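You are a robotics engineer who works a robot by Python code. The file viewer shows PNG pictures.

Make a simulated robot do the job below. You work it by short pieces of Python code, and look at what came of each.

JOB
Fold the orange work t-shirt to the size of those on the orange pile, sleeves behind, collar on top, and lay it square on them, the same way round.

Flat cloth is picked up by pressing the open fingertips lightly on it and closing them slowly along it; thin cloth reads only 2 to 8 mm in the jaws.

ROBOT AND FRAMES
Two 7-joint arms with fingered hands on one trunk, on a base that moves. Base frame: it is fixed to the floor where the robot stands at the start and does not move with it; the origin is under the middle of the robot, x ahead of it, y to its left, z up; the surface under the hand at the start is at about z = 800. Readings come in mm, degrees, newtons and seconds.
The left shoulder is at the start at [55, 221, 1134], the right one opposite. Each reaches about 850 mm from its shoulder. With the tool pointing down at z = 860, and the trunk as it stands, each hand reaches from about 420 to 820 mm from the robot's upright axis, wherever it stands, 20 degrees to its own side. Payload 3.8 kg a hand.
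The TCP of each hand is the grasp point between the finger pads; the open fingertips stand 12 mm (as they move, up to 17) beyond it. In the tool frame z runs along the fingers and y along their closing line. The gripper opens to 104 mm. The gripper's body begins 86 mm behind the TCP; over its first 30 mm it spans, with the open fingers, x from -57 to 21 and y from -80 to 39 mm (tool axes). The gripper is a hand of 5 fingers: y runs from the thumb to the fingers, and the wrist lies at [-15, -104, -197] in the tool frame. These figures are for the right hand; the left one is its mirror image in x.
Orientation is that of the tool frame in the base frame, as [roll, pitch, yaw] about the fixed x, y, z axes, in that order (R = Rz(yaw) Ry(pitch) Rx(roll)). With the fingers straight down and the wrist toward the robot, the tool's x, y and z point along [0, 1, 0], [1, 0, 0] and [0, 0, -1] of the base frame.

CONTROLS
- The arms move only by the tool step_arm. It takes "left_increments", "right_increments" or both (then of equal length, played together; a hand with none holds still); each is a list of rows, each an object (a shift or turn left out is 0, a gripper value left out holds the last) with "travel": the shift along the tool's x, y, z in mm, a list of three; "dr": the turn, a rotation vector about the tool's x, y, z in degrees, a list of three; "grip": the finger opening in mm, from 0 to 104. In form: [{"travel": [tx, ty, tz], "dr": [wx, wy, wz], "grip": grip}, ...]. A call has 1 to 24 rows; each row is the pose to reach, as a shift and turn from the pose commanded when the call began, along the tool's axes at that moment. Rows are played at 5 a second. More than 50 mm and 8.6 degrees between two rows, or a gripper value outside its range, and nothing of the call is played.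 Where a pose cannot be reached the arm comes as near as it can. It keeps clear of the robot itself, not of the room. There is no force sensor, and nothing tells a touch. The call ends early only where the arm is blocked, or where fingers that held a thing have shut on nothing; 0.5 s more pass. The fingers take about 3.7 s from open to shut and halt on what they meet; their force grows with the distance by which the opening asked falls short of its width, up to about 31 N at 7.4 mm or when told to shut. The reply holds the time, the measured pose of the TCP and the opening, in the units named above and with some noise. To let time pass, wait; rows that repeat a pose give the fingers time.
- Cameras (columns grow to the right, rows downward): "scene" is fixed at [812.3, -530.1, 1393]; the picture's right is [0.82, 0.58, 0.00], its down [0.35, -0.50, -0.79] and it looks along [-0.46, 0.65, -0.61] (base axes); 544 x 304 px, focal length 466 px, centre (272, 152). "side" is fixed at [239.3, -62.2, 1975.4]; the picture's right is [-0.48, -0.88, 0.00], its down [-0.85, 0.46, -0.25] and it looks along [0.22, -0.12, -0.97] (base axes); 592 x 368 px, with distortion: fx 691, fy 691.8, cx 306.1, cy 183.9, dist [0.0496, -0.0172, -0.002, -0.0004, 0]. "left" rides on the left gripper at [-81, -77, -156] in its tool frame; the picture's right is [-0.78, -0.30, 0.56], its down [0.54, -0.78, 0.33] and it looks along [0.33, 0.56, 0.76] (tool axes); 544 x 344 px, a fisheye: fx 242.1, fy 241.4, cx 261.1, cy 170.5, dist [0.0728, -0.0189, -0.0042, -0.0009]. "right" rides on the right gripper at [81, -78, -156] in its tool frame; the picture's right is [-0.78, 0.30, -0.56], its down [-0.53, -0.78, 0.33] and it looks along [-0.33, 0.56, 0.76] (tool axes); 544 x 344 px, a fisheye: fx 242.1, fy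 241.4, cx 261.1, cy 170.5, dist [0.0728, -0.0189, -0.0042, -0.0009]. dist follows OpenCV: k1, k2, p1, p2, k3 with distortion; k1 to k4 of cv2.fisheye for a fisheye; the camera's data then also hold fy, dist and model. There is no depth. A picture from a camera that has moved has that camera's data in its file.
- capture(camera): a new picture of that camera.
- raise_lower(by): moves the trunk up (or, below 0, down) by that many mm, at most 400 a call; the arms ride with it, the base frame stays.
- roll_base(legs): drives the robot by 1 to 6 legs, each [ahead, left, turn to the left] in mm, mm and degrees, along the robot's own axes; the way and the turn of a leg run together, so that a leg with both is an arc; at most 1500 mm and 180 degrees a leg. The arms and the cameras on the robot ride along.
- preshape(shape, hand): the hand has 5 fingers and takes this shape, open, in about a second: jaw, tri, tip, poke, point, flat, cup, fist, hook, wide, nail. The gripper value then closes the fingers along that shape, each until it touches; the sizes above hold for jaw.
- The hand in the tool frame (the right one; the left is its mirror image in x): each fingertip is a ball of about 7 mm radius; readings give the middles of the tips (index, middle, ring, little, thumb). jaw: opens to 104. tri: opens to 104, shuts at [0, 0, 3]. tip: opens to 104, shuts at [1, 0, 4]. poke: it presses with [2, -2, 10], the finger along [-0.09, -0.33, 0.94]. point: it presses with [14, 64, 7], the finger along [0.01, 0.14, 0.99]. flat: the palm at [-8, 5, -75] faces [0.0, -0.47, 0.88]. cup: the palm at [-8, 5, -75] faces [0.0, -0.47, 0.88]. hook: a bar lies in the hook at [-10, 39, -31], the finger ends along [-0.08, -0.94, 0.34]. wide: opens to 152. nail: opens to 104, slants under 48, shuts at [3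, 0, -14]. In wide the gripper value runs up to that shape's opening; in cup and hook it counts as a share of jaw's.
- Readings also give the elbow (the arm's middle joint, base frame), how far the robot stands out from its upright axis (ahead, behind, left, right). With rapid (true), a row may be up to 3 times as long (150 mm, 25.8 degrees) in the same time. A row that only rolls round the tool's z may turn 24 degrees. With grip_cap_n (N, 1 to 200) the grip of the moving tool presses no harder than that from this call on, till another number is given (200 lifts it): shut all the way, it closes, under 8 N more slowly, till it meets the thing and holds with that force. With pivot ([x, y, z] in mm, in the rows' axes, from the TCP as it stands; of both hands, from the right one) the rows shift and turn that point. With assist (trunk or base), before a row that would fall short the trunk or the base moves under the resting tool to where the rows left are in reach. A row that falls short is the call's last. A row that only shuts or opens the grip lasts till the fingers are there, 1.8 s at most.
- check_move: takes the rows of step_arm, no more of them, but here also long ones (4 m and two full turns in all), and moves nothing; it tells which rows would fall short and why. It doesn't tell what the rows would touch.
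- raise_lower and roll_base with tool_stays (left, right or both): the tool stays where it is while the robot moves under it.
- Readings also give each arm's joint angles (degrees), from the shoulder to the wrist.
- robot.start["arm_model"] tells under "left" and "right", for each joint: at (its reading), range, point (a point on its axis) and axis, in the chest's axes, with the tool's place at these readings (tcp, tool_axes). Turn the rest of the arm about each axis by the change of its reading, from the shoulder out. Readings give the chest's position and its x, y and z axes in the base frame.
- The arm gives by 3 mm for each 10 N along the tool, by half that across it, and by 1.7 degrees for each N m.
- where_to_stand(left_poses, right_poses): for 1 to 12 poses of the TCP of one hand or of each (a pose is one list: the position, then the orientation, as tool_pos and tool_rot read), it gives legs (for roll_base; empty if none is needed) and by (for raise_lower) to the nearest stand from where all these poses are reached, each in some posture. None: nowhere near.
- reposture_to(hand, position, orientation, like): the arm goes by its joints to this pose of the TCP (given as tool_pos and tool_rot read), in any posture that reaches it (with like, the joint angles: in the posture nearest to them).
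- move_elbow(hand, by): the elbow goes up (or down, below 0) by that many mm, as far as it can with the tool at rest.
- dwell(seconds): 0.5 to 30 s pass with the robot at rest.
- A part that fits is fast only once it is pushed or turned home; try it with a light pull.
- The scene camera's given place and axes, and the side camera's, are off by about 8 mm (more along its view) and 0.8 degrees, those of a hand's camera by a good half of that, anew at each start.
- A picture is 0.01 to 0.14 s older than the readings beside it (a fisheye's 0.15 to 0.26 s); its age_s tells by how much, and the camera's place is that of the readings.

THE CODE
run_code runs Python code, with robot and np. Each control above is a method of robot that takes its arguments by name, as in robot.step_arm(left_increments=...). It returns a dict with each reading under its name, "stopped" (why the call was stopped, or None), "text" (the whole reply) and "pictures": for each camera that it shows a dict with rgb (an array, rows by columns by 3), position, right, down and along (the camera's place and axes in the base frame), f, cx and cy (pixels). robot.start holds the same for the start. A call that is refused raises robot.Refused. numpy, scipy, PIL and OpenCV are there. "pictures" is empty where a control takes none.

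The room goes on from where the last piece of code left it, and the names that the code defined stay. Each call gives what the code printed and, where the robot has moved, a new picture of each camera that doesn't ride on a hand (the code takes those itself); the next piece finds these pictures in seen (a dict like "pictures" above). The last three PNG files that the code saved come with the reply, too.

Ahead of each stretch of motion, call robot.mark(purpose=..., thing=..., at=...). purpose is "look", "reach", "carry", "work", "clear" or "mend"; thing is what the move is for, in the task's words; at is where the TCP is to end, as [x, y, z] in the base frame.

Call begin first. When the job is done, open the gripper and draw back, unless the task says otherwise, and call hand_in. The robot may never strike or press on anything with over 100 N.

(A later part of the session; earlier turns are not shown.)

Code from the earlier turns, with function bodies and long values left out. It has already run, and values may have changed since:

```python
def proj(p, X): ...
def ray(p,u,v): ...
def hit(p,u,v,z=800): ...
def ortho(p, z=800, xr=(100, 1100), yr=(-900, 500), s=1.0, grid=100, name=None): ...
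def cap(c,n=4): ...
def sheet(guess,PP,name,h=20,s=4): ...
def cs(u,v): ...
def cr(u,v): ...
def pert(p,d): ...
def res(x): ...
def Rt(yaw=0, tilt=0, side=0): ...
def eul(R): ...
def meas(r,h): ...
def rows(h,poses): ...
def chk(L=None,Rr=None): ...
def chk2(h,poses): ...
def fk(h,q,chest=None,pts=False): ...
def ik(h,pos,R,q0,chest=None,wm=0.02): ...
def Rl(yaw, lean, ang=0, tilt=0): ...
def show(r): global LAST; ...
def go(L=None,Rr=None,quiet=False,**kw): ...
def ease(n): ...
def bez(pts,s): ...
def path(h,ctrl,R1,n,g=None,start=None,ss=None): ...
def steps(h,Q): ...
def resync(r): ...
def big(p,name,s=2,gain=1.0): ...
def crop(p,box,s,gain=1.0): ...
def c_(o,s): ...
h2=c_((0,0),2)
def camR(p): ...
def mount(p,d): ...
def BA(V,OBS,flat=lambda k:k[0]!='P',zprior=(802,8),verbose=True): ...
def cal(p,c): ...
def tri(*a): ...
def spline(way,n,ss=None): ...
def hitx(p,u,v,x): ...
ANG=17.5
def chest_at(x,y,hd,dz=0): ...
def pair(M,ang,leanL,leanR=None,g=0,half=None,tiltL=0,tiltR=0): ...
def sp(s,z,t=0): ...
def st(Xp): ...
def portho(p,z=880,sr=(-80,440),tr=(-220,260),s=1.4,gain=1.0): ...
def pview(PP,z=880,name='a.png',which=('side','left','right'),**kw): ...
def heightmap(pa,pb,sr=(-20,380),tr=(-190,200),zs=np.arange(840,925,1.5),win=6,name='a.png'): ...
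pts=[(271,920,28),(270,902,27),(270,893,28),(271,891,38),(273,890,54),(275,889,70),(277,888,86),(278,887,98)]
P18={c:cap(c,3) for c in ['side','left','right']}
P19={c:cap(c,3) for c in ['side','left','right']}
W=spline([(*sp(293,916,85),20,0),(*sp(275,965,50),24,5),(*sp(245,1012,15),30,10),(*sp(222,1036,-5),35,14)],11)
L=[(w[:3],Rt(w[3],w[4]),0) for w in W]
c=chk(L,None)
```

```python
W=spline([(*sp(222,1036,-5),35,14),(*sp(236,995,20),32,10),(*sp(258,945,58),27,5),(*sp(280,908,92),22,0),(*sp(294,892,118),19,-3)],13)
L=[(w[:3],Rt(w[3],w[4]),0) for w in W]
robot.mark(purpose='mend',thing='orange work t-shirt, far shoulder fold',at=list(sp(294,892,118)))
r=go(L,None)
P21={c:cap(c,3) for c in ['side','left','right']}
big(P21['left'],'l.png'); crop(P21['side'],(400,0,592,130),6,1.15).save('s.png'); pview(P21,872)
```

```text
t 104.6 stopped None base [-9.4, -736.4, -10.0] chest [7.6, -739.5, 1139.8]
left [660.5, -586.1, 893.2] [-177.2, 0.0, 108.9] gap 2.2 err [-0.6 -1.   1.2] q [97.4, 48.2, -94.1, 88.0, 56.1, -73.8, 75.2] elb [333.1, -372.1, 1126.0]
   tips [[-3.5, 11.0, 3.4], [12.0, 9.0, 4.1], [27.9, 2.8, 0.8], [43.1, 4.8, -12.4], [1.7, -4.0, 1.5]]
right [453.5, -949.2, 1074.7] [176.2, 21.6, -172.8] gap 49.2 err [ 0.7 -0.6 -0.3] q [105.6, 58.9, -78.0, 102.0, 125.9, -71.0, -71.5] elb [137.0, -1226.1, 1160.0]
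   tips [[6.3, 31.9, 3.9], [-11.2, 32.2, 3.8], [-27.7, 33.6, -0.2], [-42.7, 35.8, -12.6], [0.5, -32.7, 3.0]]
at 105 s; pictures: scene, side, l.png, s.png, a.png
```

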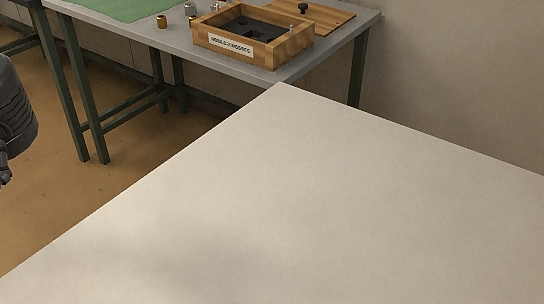

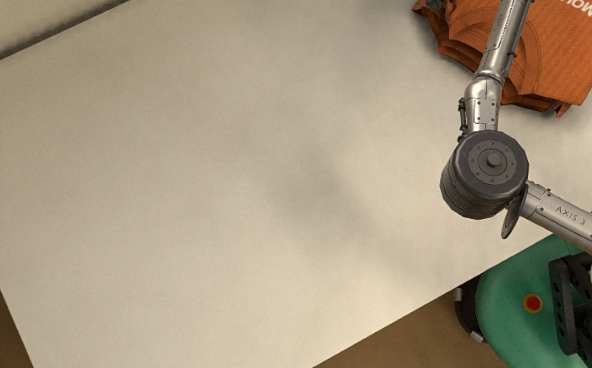

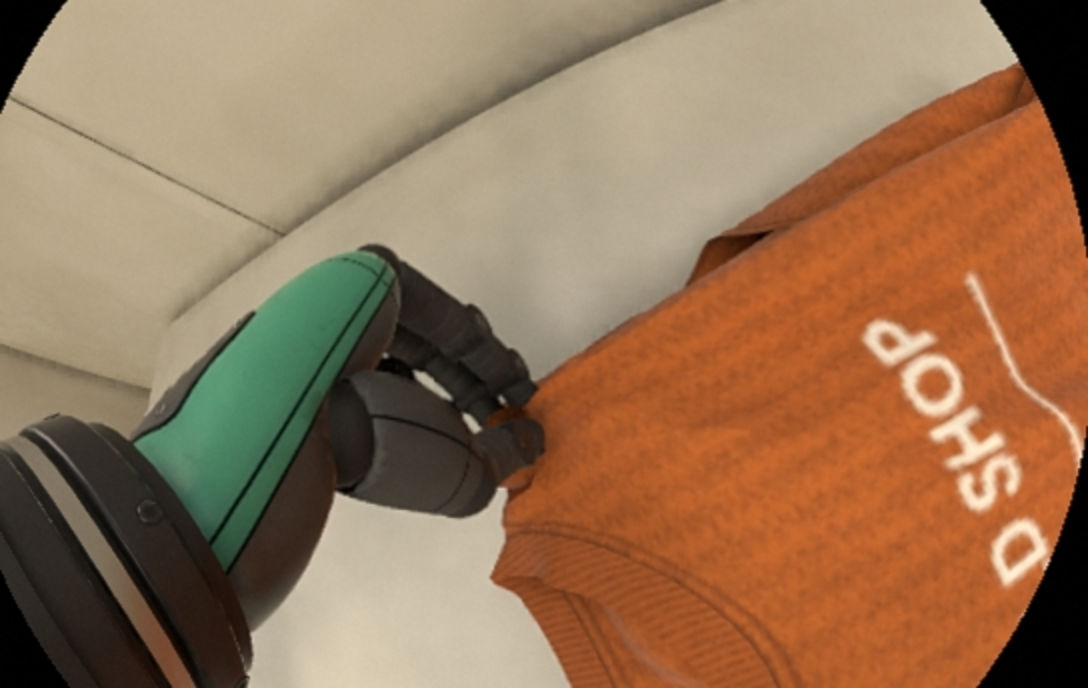

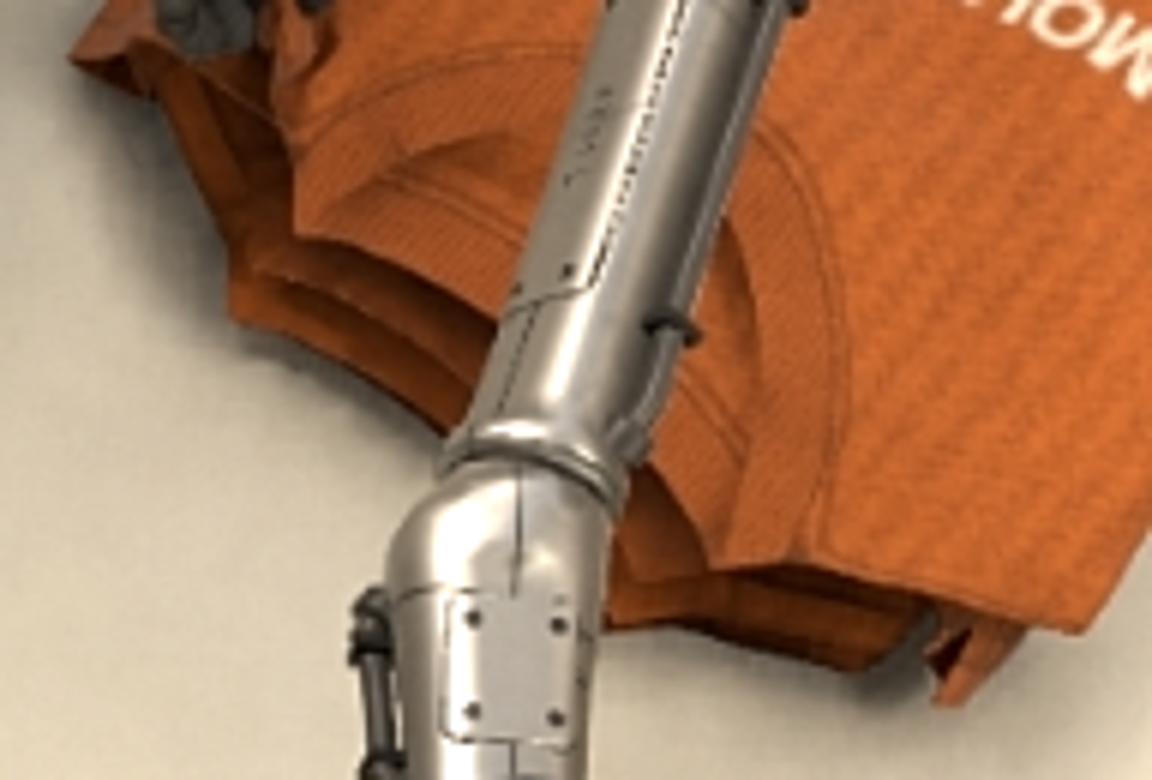

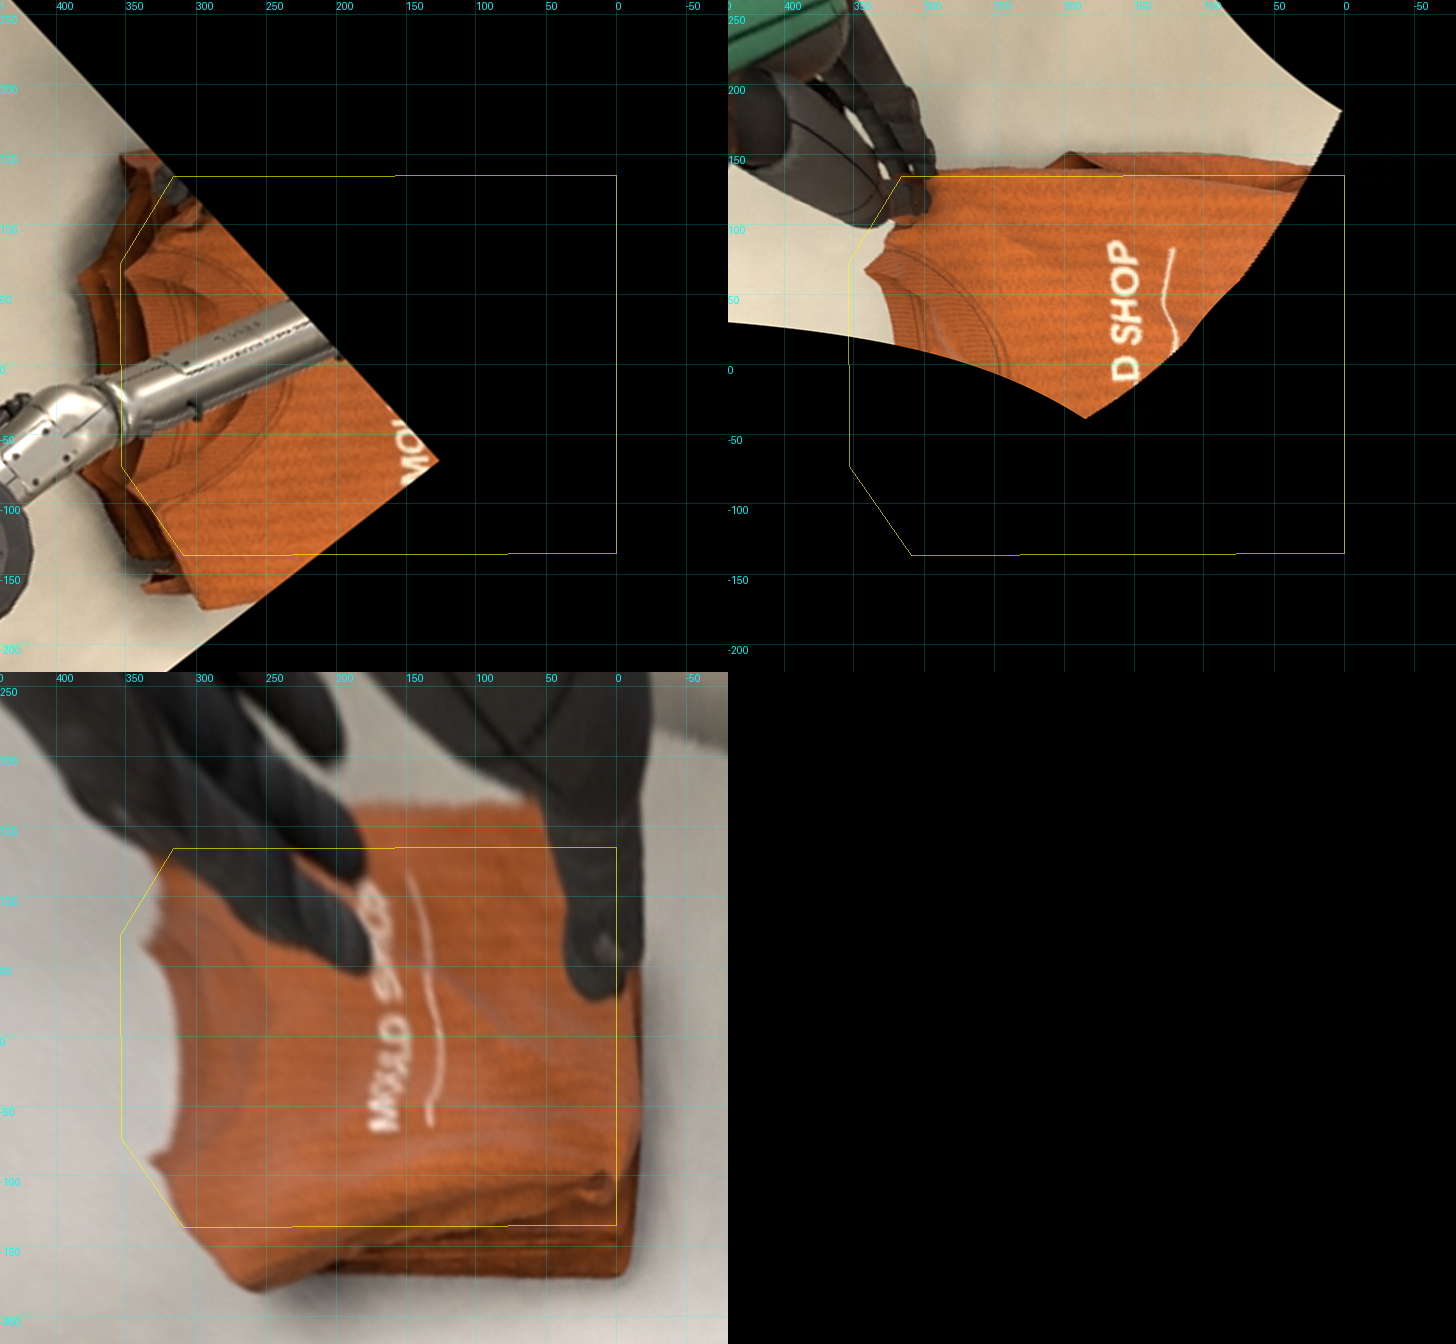

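```python
L=[(sp(295,891,124),Rt(19,-3),0),(sp(296,890,130),Rt(19,-3),0),(sp(296,890,132),Rt(19,-3),0)]
L+=[(sp(296,z,t),Rt(19,-3),g) for z,t,g in((890,134,10),(891,137,17),(893,140,24),(898,141,30),(908,141,35),(926,138,40),(950,128,42),(975,110,42))]
r=go(L,None)
P22={c:cap(c,3) for c in ['side','left','right']}
big(P22['left'],'l.png'); crop(P22['side'],(400,0,592,130),6,1.15).save('s.png'); pview(P22,875)
```

```text
t 107.5 stopped None base [-9.4, -736.4, -10.0] chest [7.9, -739.4, 1140.1]
left [652.6, -586.4, 975.9] [-177.3, 0.0, 108.9] gap 40.7 err [-0.3 -0.8  0.9] q [104.8, 49.3, -90.8, 90.2, 61.5, -82.0, 71.3] elb [328.9, -367.1, 1155.9]
   tips [[-5.9, 28.1, 4.5], [10.2, 28.1, 4.0], [27.3, 29.0, 0.1], [43.0, 29.5, -12.1], [0.0, -28.7, 2.6]]
right [454.0, -948.9, 1074.3] [176.2, 21.6, -172.8] gap 49.2 err [ 1.2 -0.3 -0.7] q [105.6, 58.8, -78.1, 102.0, 125.9, -71.0, -71.5] elb [137.0, -1226.1, 1161.1]
   tips [[6.3, 31.9, 3.9], [-11.2, 32.2, 3.8], [-27.7, 33.6, -0.2], [-42.7, 35.8, -12.6], [0.5, -32.7, 3.0]]
at 108 s; pictures: scene, side, l.png, s.png, a.png
```

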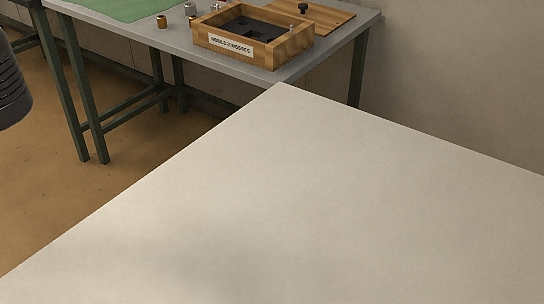

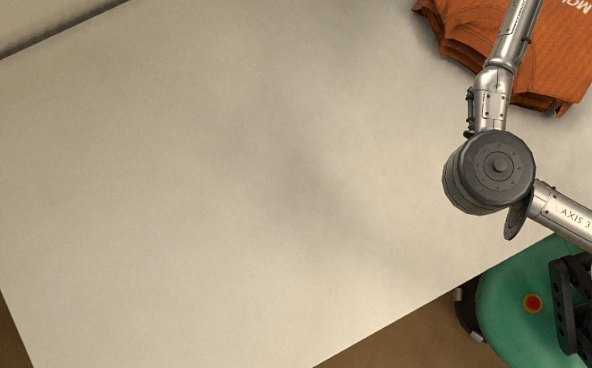

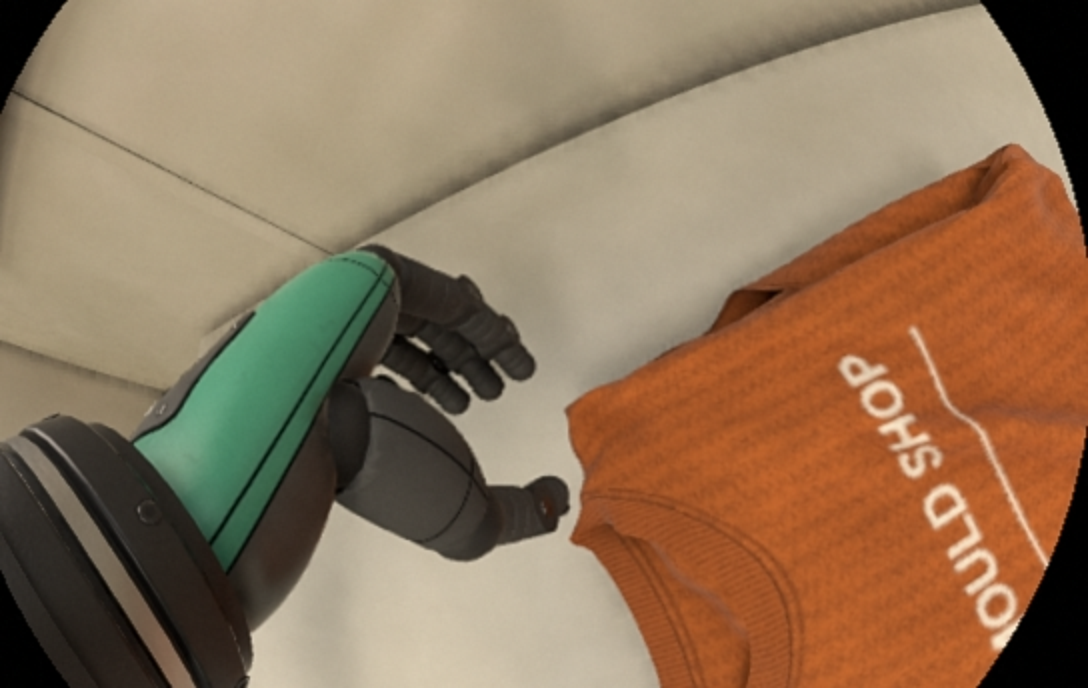

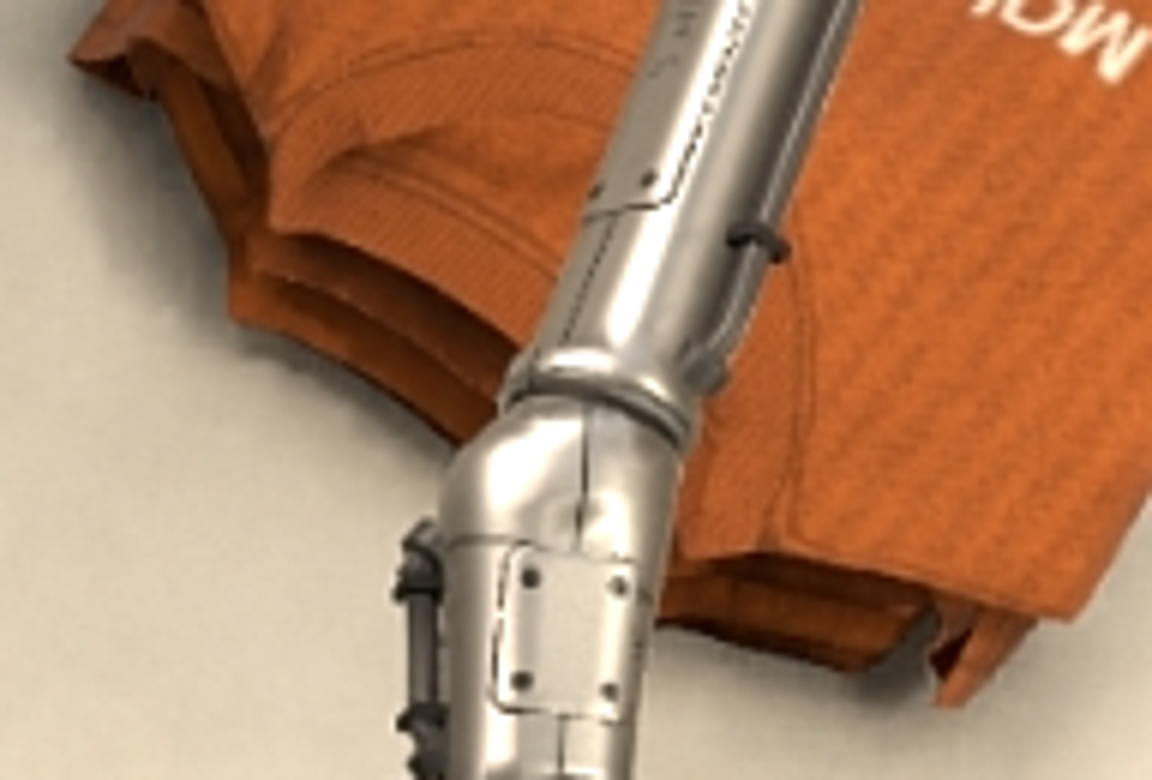

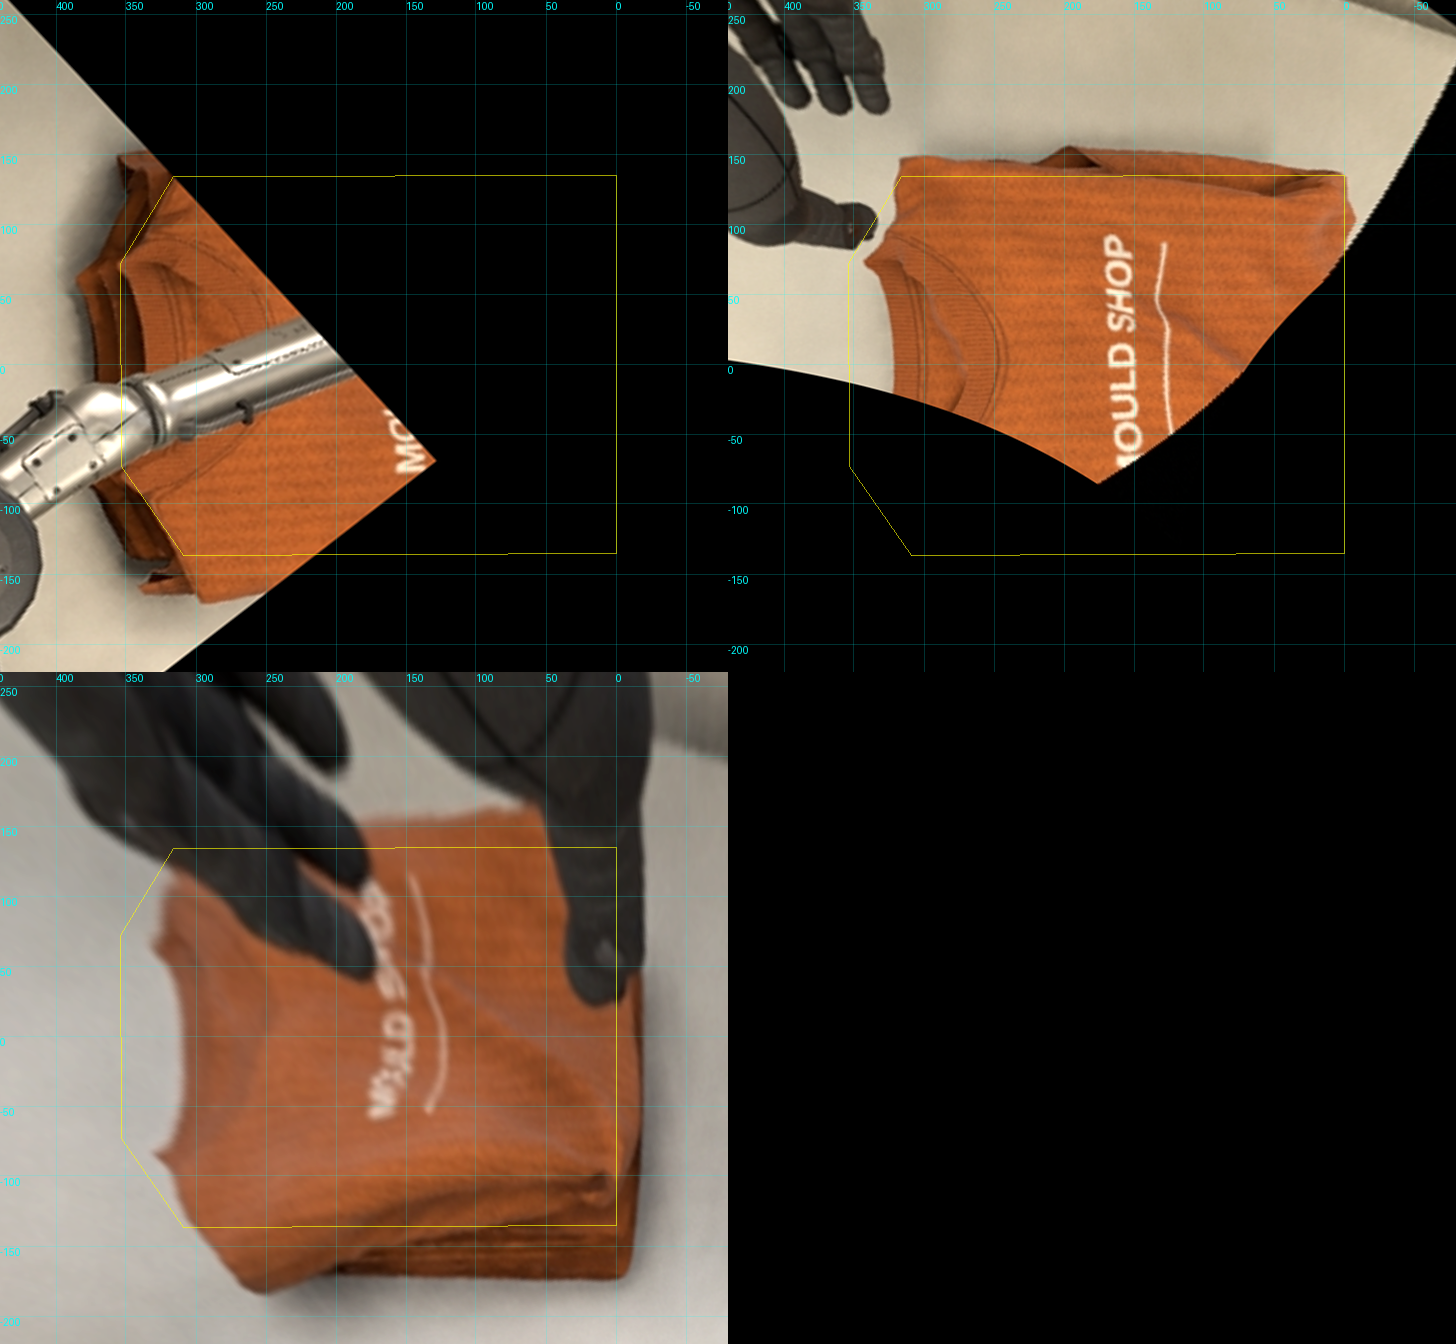

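```python
robot.mark(purpose='mend',thing='orange work t-shirt, near shoulder fold',at=list(sp(272,935,-140)))
Rr=path('right',[sp(140,1060,-170),sp(272,1010,-140),sp(272,935,-140)],Rt(17.5,5),16,32)
L=path('left',[sp(320,990,150),sp(325,985,185)],Rt(17.5,0),16,42)
print(steps('left',L),steps('right',Rr)); c=chk(L,Rr)
if 'every row' in c['text']:
    r=go(L,Rr)
    P23={c:cap(c,4) for c in ['side','left','right']}
    big(P23['left'],'l.png'); big(P23['right'],'r.png',2,1.3); pview(P23,872)
```

```text
(np.float64(7.013895126943614), np.float64(0.2860291158235944)) (np.float64(27.391273569654583), np.float64(6.949292425141583))
every row is in reach
left fingertips at the last pose, as now bent (base frame): [[744.0, -534.0, 982.0], [739.0, -518.0, 982.0], [735.0, -501.0, 986.0], [731.0, -487.0, 998.0], [689.0, -545.0, 983.0]]
right fingertips at the last pose, as now bent (base frame): [[451.0, -669.0, 934.0], [456.0, -685.0, 934.0], [462.0, -701.0, 938.0], [467.0, -715.0, 950.0], [391.0, -694.0, 929.0]]
t 111.3 stopped None base [-9.4, -736.4, -10.0] chest [8.1, -739.3, 1138.4]
left [714.9, -536.5, 986.1] [180.0, 0.0, 107.3] gap 40.7 err [-0.8 -1.1  1.1] q [105.4, 47.3, -91.2, 75.1, 62.3, -73.9, 58.6] elb [335.0, -376.1, 1156.0]
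   tips [[-5.9, 28.1, 4.5], [10.2, 28.1, 4.0], [27.3, 29.0, 0.1], [43.0, 29.5, -12.1], [0.0, -28.7, 2.6]]
right [422.2, -683.5, 935.0] [174.9, 0.0, 107.6] gap 32.9 err [0.5 0.2 0. ] q [109.2, 14.3, -99.4, 116.0, 53.3, -70.7, 84.1] elb [282.1, -1058.0, 1178.9]
   tips [[5.8, 23.2, 3.7], [-11.9, 23.0, 3.3], [-27.8, 24.1, 0.0], [-42.6, 26.5, -11.3], [0.2, -24.1, 2.8]]
at 111 s; pictures: scene, side, l.png, r.png, a.png
```

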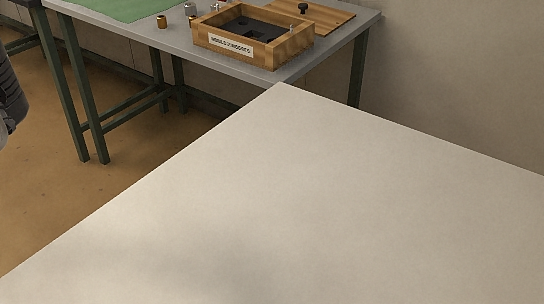

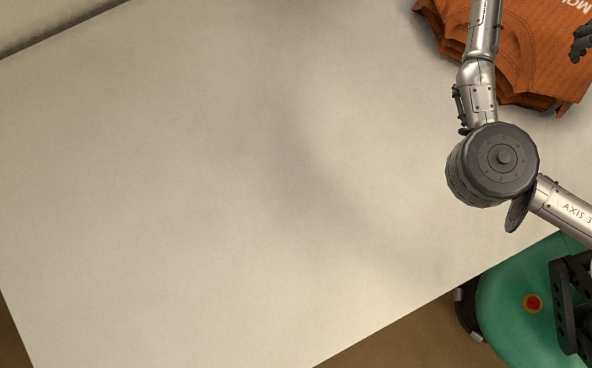

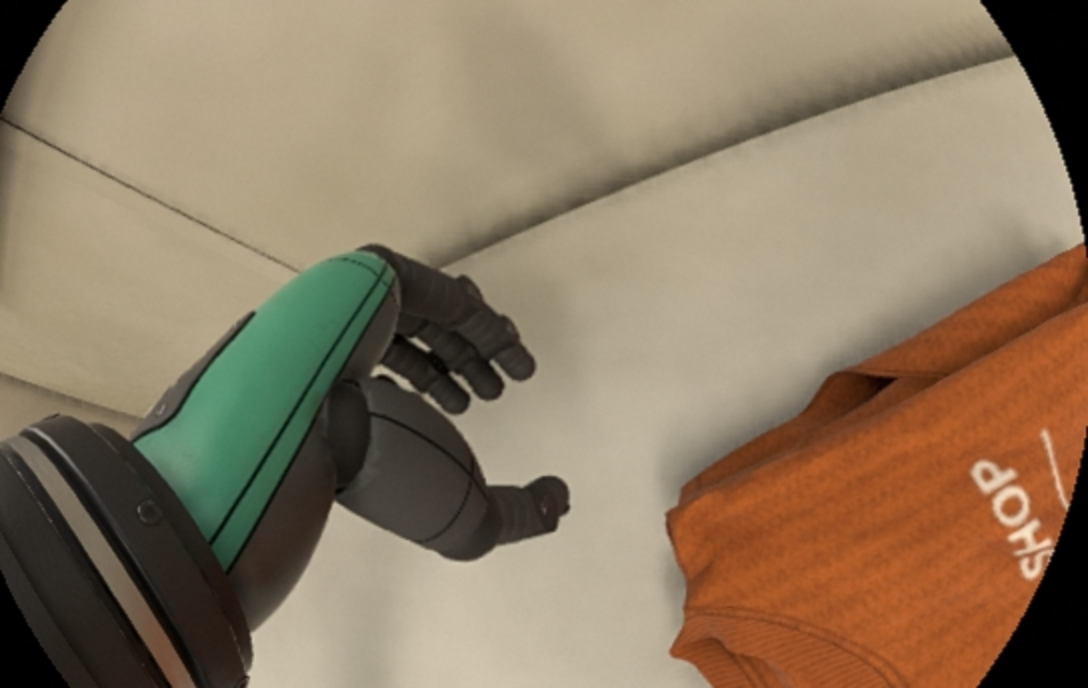

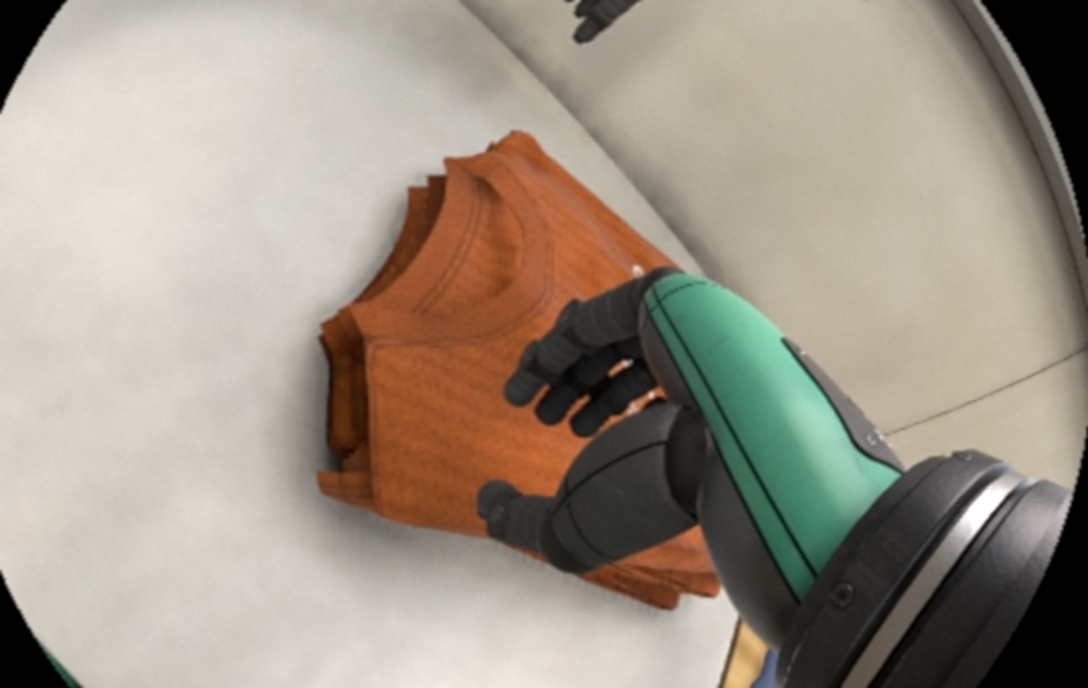

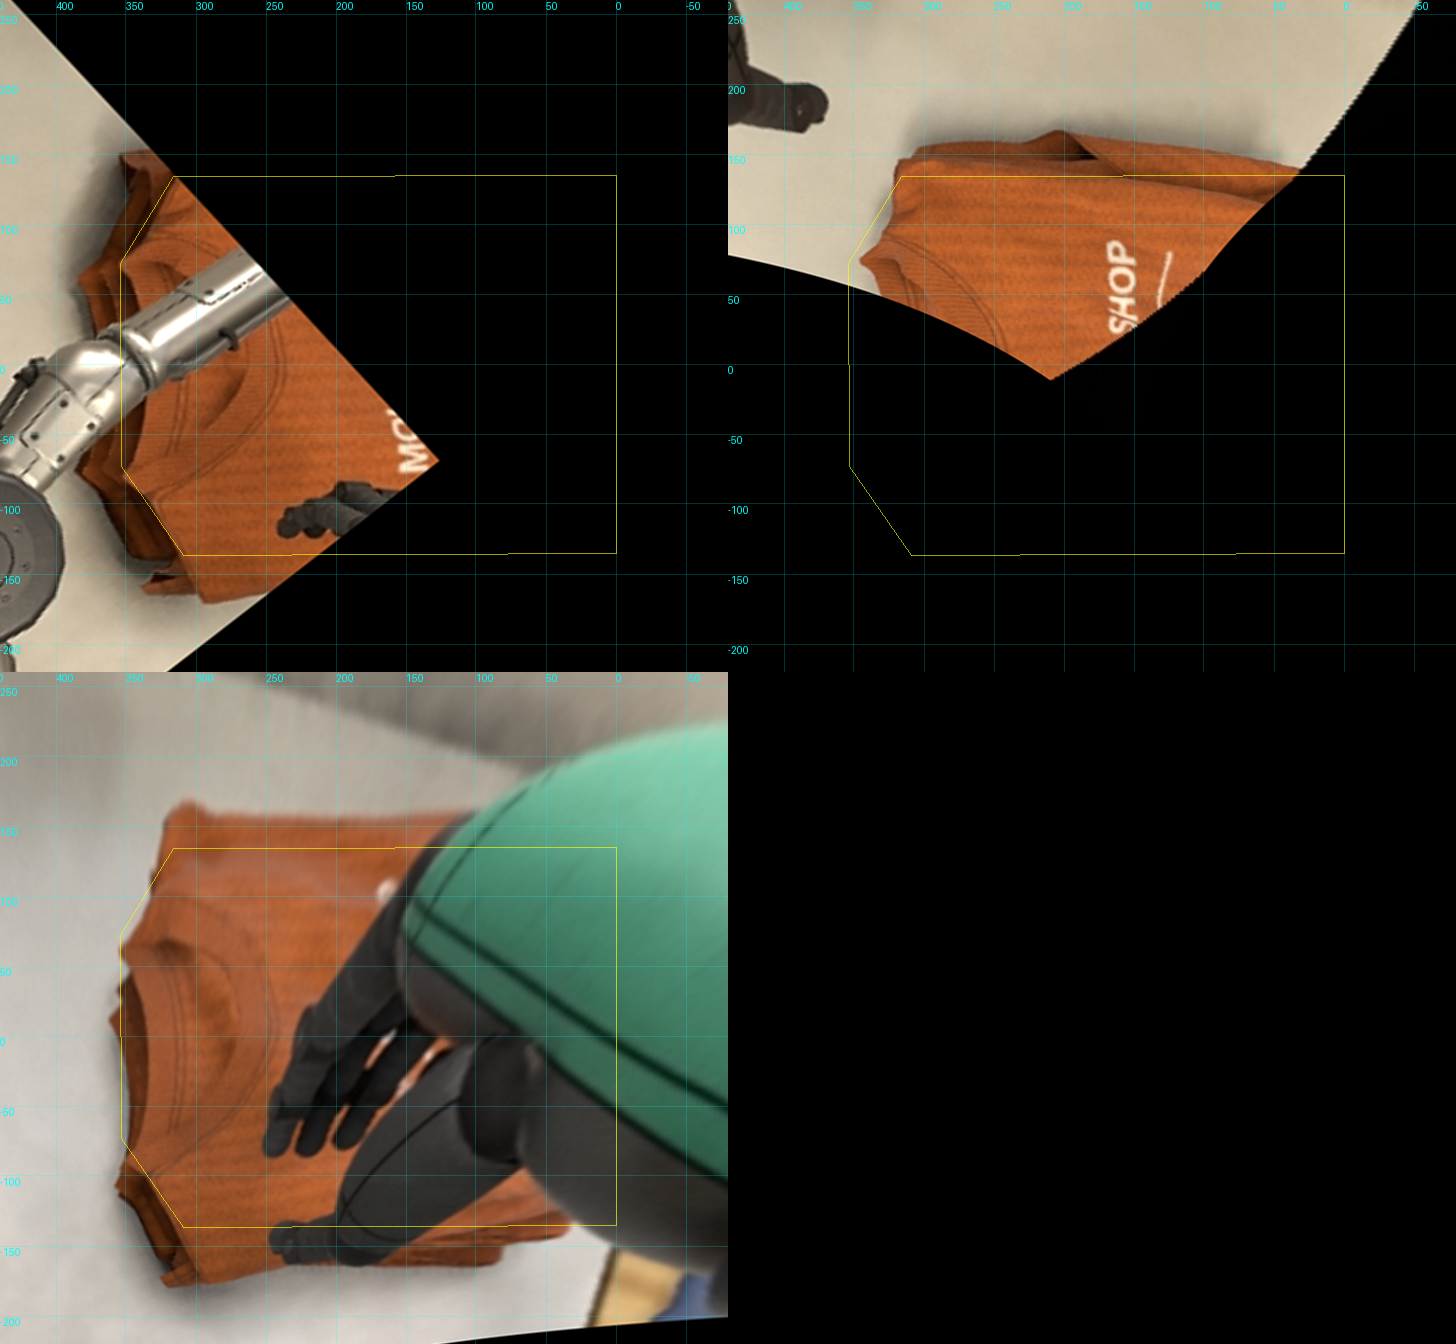

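```python
L22=cal(P22['left'],'left'); L23=cal(P23['left'],'left'); R23=cal(P23['right'],'right'); S23=cal(P23['side'],'side'); R22=cal(P22['right'],'right'); c6=c_((400,0),6)
for nm,a in dict(cuff=((L22,h2(733,291)),(L23,h2(832,375))),cuffin=((L22,h2(782,291)),(L23,h2(897,378))),farsh=((L22,h2(567,410)),(L23,h2(668,516)),(R23,h2(512,131))),collarF=((L22,h2(571,540)),(L23,h2(671,652)),(R23,h2(446,159)),(S23,c6(268,225))),collarN=((R23,h2(351,305)),(S23,c6(675,555))),collarbaseN=((R23,h2(366,340)),(S23,c6(770,548))),nearsh=((R23,h2(377,512)),(S23,c6(1068,618))),nearhem=((R23,h2(318,485)),(S23,c6(945,703))),P=((L22,h2(846,362)),(L23,h2(980,468)),(R23,h2(636,271)))).items():
    Xp,e=tri(*a); print(nm,st(Xp),e)
crop(P23['right'],(140,50,380,320),4,1.3).save('b.png'); crop(P23['left'],(310,110,544,344),4,1.2).save('c.png')
```

```text
cuff [196. 179. 824.] [array([-0.7,  1.1]), array([ 0.8, -1.2])]
cuffin [171. 150. 852.] [array([-0.1,  0.2]), array([ 0.1, -0.1])]
farsh [319. 146. 874.] [array([-1.7,  1.2]), array([-2.3, -0.7]), array([1.3, 2.3])]
collarF [351.  74. 862.] [array([-0.7,  0.6]), array([-1.4, -0.4]), array([1.3, 1.4]), array([-0.1,  0.5])]
collarN [349. -78. 859.] [array([ 1.5, -0.3]), array([-0.1,  1. ])]
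collarbaseN [333. -96. 867.] [array([ 1.4, -0.3]), array([-0.1,  0.9])]
nearsh [ 289. -171.  860.] [array([ 1.9, -0.7]), array([-0. ,  1.1])]
nearhem [ 315. -164.  826.] [array([ 2.2, -1.1]), array([0.3, 1.5])]
P [170.  88. 881.] [array([-0.8,  1.5]), array([-3.1, -0.4]), array([1.9, 1.4])]
at 111 s; pictures: b.png, c.png
```

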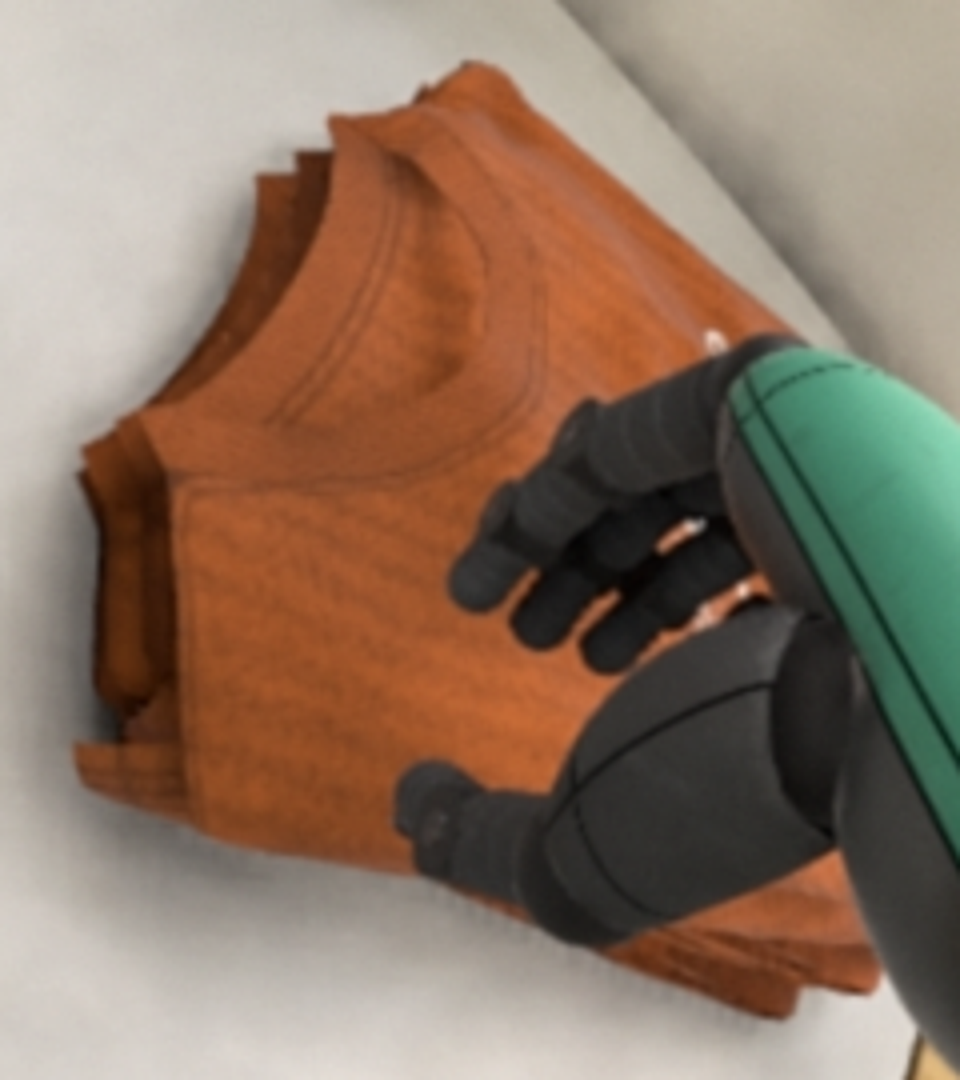

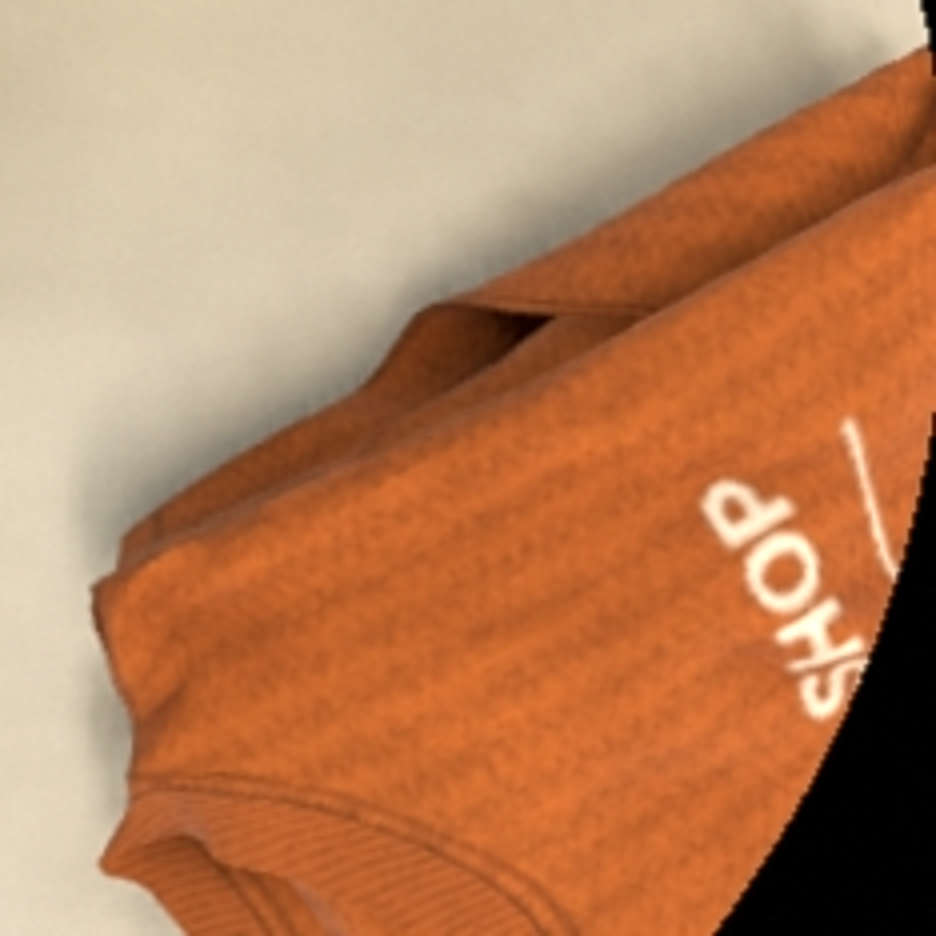

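```python
robot.mark(purpose='mend',thing='orange work t-shirt, collar end, to slide it off the pile',at=list(sp(276,875,92)))
L=path('left',[sp(300,985,130),sp(276,960,92),sp(276,905,92)],Rl(-90,0,ANG),15,72)+[(sp(276,z,92),Rl(-90,0,ANG),72) for z in(890,880,874)]
Rr=path('right',[sp(274,960,-125),sp(276,955,-97),sp(276,901,-97)],Rl(90,0,ANG),15,72)+[(sp(276,z,-97),Rl(90,0,ANG),72) for z in(886,876,870)]
print(steps('left',L),steps('right',Rr)); c=chk(L,Rr)
if 'every row' in c['text']:
    r=go(L,Rr)
    big(cap('left',2),'l.png'); big(cap('right',2),'r.png',2,1.3)
```

```text
(np.float64(15.0), np.float64(8.2149151011577)) (np.float64(15.0), np.float64(8.224865548086495))
every row is in reach
left fingertips at the last pose, as now bent (base frame): [[644.0, -640.0, 871.0], [660.0, -635.0, 871.0], [677.0, -631.0, 875.0], [691.0, -627.0, 887.0], [633.0, -585.0, 872.0]]
right fingertips at the last pose, as now bent (base frame): [[449.0, -647.0, 866.0], [465.0, -642.0, 866.0], [481.0, -636.0, 870.0], [495.0, -629.0, 882.0], [469.0, -690.0, 867.0]]
t 115.4 stopped None base [-9.4, -736.4, -10.0] chest [5.8, -739.1, 1139.6]
left [641.0, -611.9, 882.1] [179.1, -0.3, 17.8] gap 71.4 err [-0.7 -1.8  8.1] q [85.7, 49.4, -78.5, 70.4, 109.1, -61.2, -49.6] elb [325.0, -365.1, 1089.9]
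   tips [[-5.6, 42.9, 4.7], [11.3, 43.2, 4.2], [27.9, 42.7, -0.4], [42.1, 40.7, -12.1], [0.2, -44.6, 3.2]]
right [460.6, -665.9, 875.5] [-179.7, 0.0, -162.6] gap 71.8 err [-0.9  1.   5.5] q [90.1, 5.0, -88.2, 69.7, 112.5, -67.0, -59.8] elb [294.1, -1011.0, 1088.9]
   tips [[5.2, 43.1, 4.4], [-11.2, 42.9, 4.6], [-28.3, 43.7, -0.4], [-42.8, 45.1, -12.9], [0.2, -45.2, 3.1]]
at 115 s; pictures: scene, side, l.png, r.png
```

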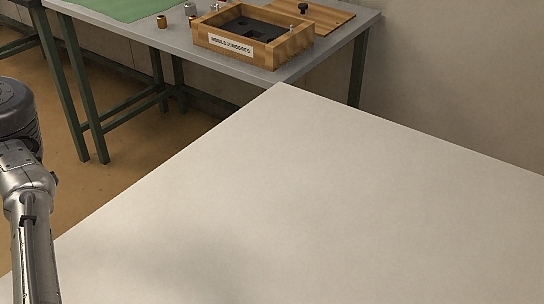

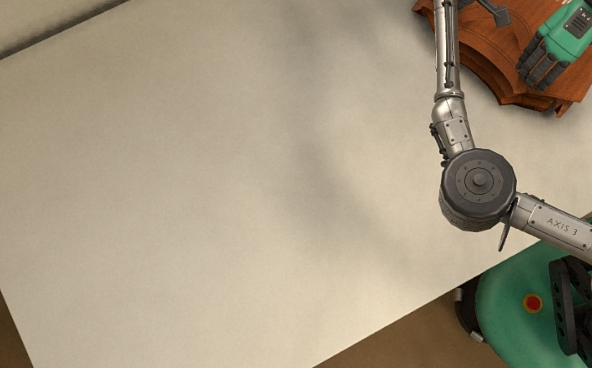

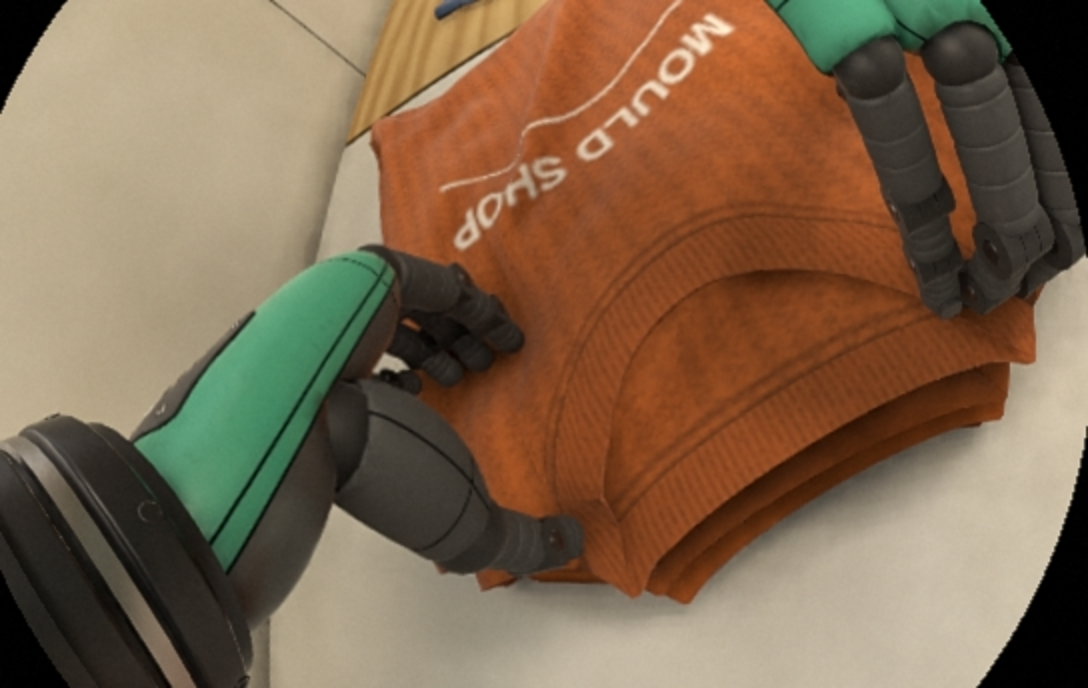

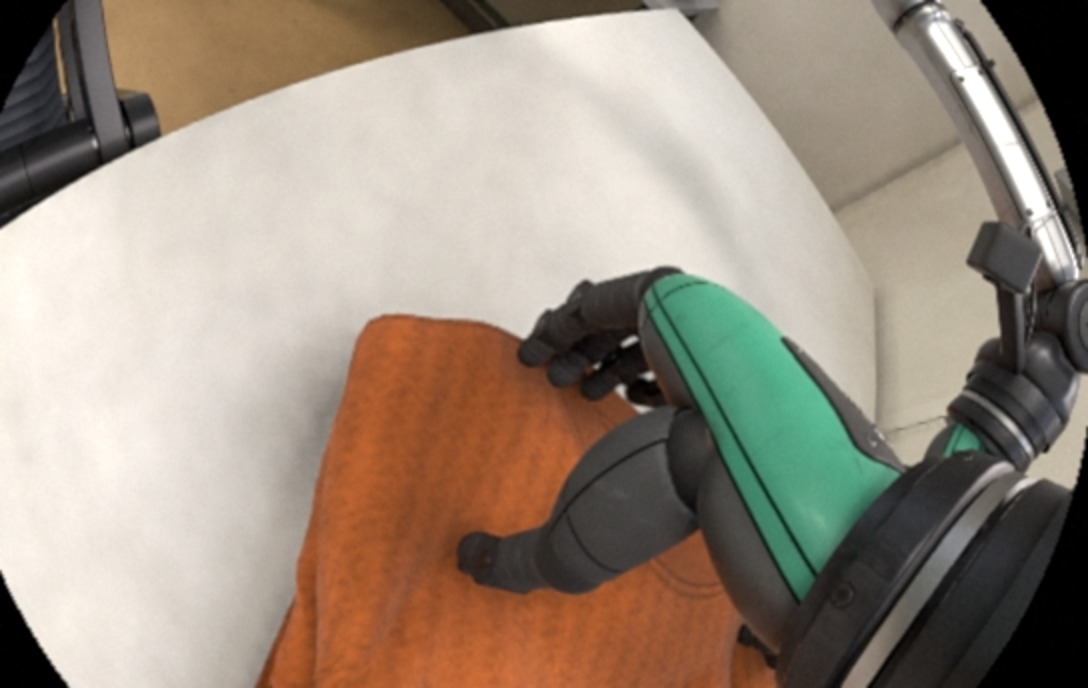

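```python
RL=Rl(-90,0,ANG,4); RR=Rl(90,0,ANG,-4)
gs=[72]+list(np.linspace(66,0,12))+[0]
r=go([(sp(276,876,92),RL,g) for g in gs],[(sp(276,870,-97),RR,g) for g in gs])
robot.mark(purpose='mend',thing='orange work t-shirt, slide it off the pile',at=list(sp(300,925,92)))
pts=[(277,884),(281,896),(289,910),(300,922)]
r=go([(sp(s,z,92),RL,0) for s,z in pts],[(sp(s,z-4,-97),RR,0) for s,z in pts])
P24={c:cap(c,2) for c in ['side','left','right']}
big(P24['left'],'l.png'); big(P24['right'],'r.png',2,1.3); crop(P24['side'],(400,0,592,130),6,1.15).save('s.png')
```

```text
t 122.9 stopped None base [-9.3, -736.4, -10.0] chest [7.1, -740.1, 1139.1]
left [641.6, -613.8, 882.4] [175.4, -0.2, 17.5] gap 13.7 err [-0.1 -3.7  6.4] q [83.6, 50.7, -76.4, 71.0, 112.1, -59.5, -52.5] elb [319.8, -358.9, 1085.0]
   tips [[-7.2, 19.1, 5.1], [11.2, 15.6, 4.4], [27.9, 11.5, 1.9], [42.9, 12.6, -12.2], [-3.1, -4.2, -1.3]]
right [462.8, -667.9, 874.1] [-175.9, 0.1, -162.2] gap 11.5 err [ 1.3 -1.   4.1] q [91.8, 3.3, -89.6, 69.1, 110.6, -68.2, -58.0] elb [296.0, -1003.0, 1096.9]
   tips [[7.4, 13.7, 3.7], [-10.5, 12.5, 2.1], [-28.8, 11.4, 1.0], [-42.1, 9.5, -12.4], [0.6, -9.2, 0.6]]
t 124.5 stopped None base [-9.4, -736.4, -10.0] chest [8.2, -739.8, 1138.9]
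left [633.8, -589.1, 923.3] [176.0, 0.0, 17.5] gap 8.9 err [-0.7 -1.9  1.3] q [88.2, 55.2, -76.9, 74.3, 113.5, -63.9, -50.8] elb [310.1, -342.1, 1104.2]
   tips [[0.1, 17.7, 4.3], [11.0, 13.2, 4.3], [27.2, 8.6, 0.1], [42.7, 8.7, -11.4], [-4.4, -2.4, 0.0]]
right [455.0, -643.9, 918.3] [-176.0, -0.2, -162.1] gap 7.8 err [0.7 0.2 0.3] q [96.2, 0.6, -88.0, 69.2, 112.9, -70.1, -53.9] elb [300.0, -989.2, 1120.0]
   tips [[4.7, 13.2, 3.8], [-10.0, 11.6, 3.9], [-28.5, 9.1, 0.7], [-43.2, 8.4, -12.7], [2.3, -10.2, 1.4]]
at 125 s; pictures: scene, side, l.png, r.png, s.png
```

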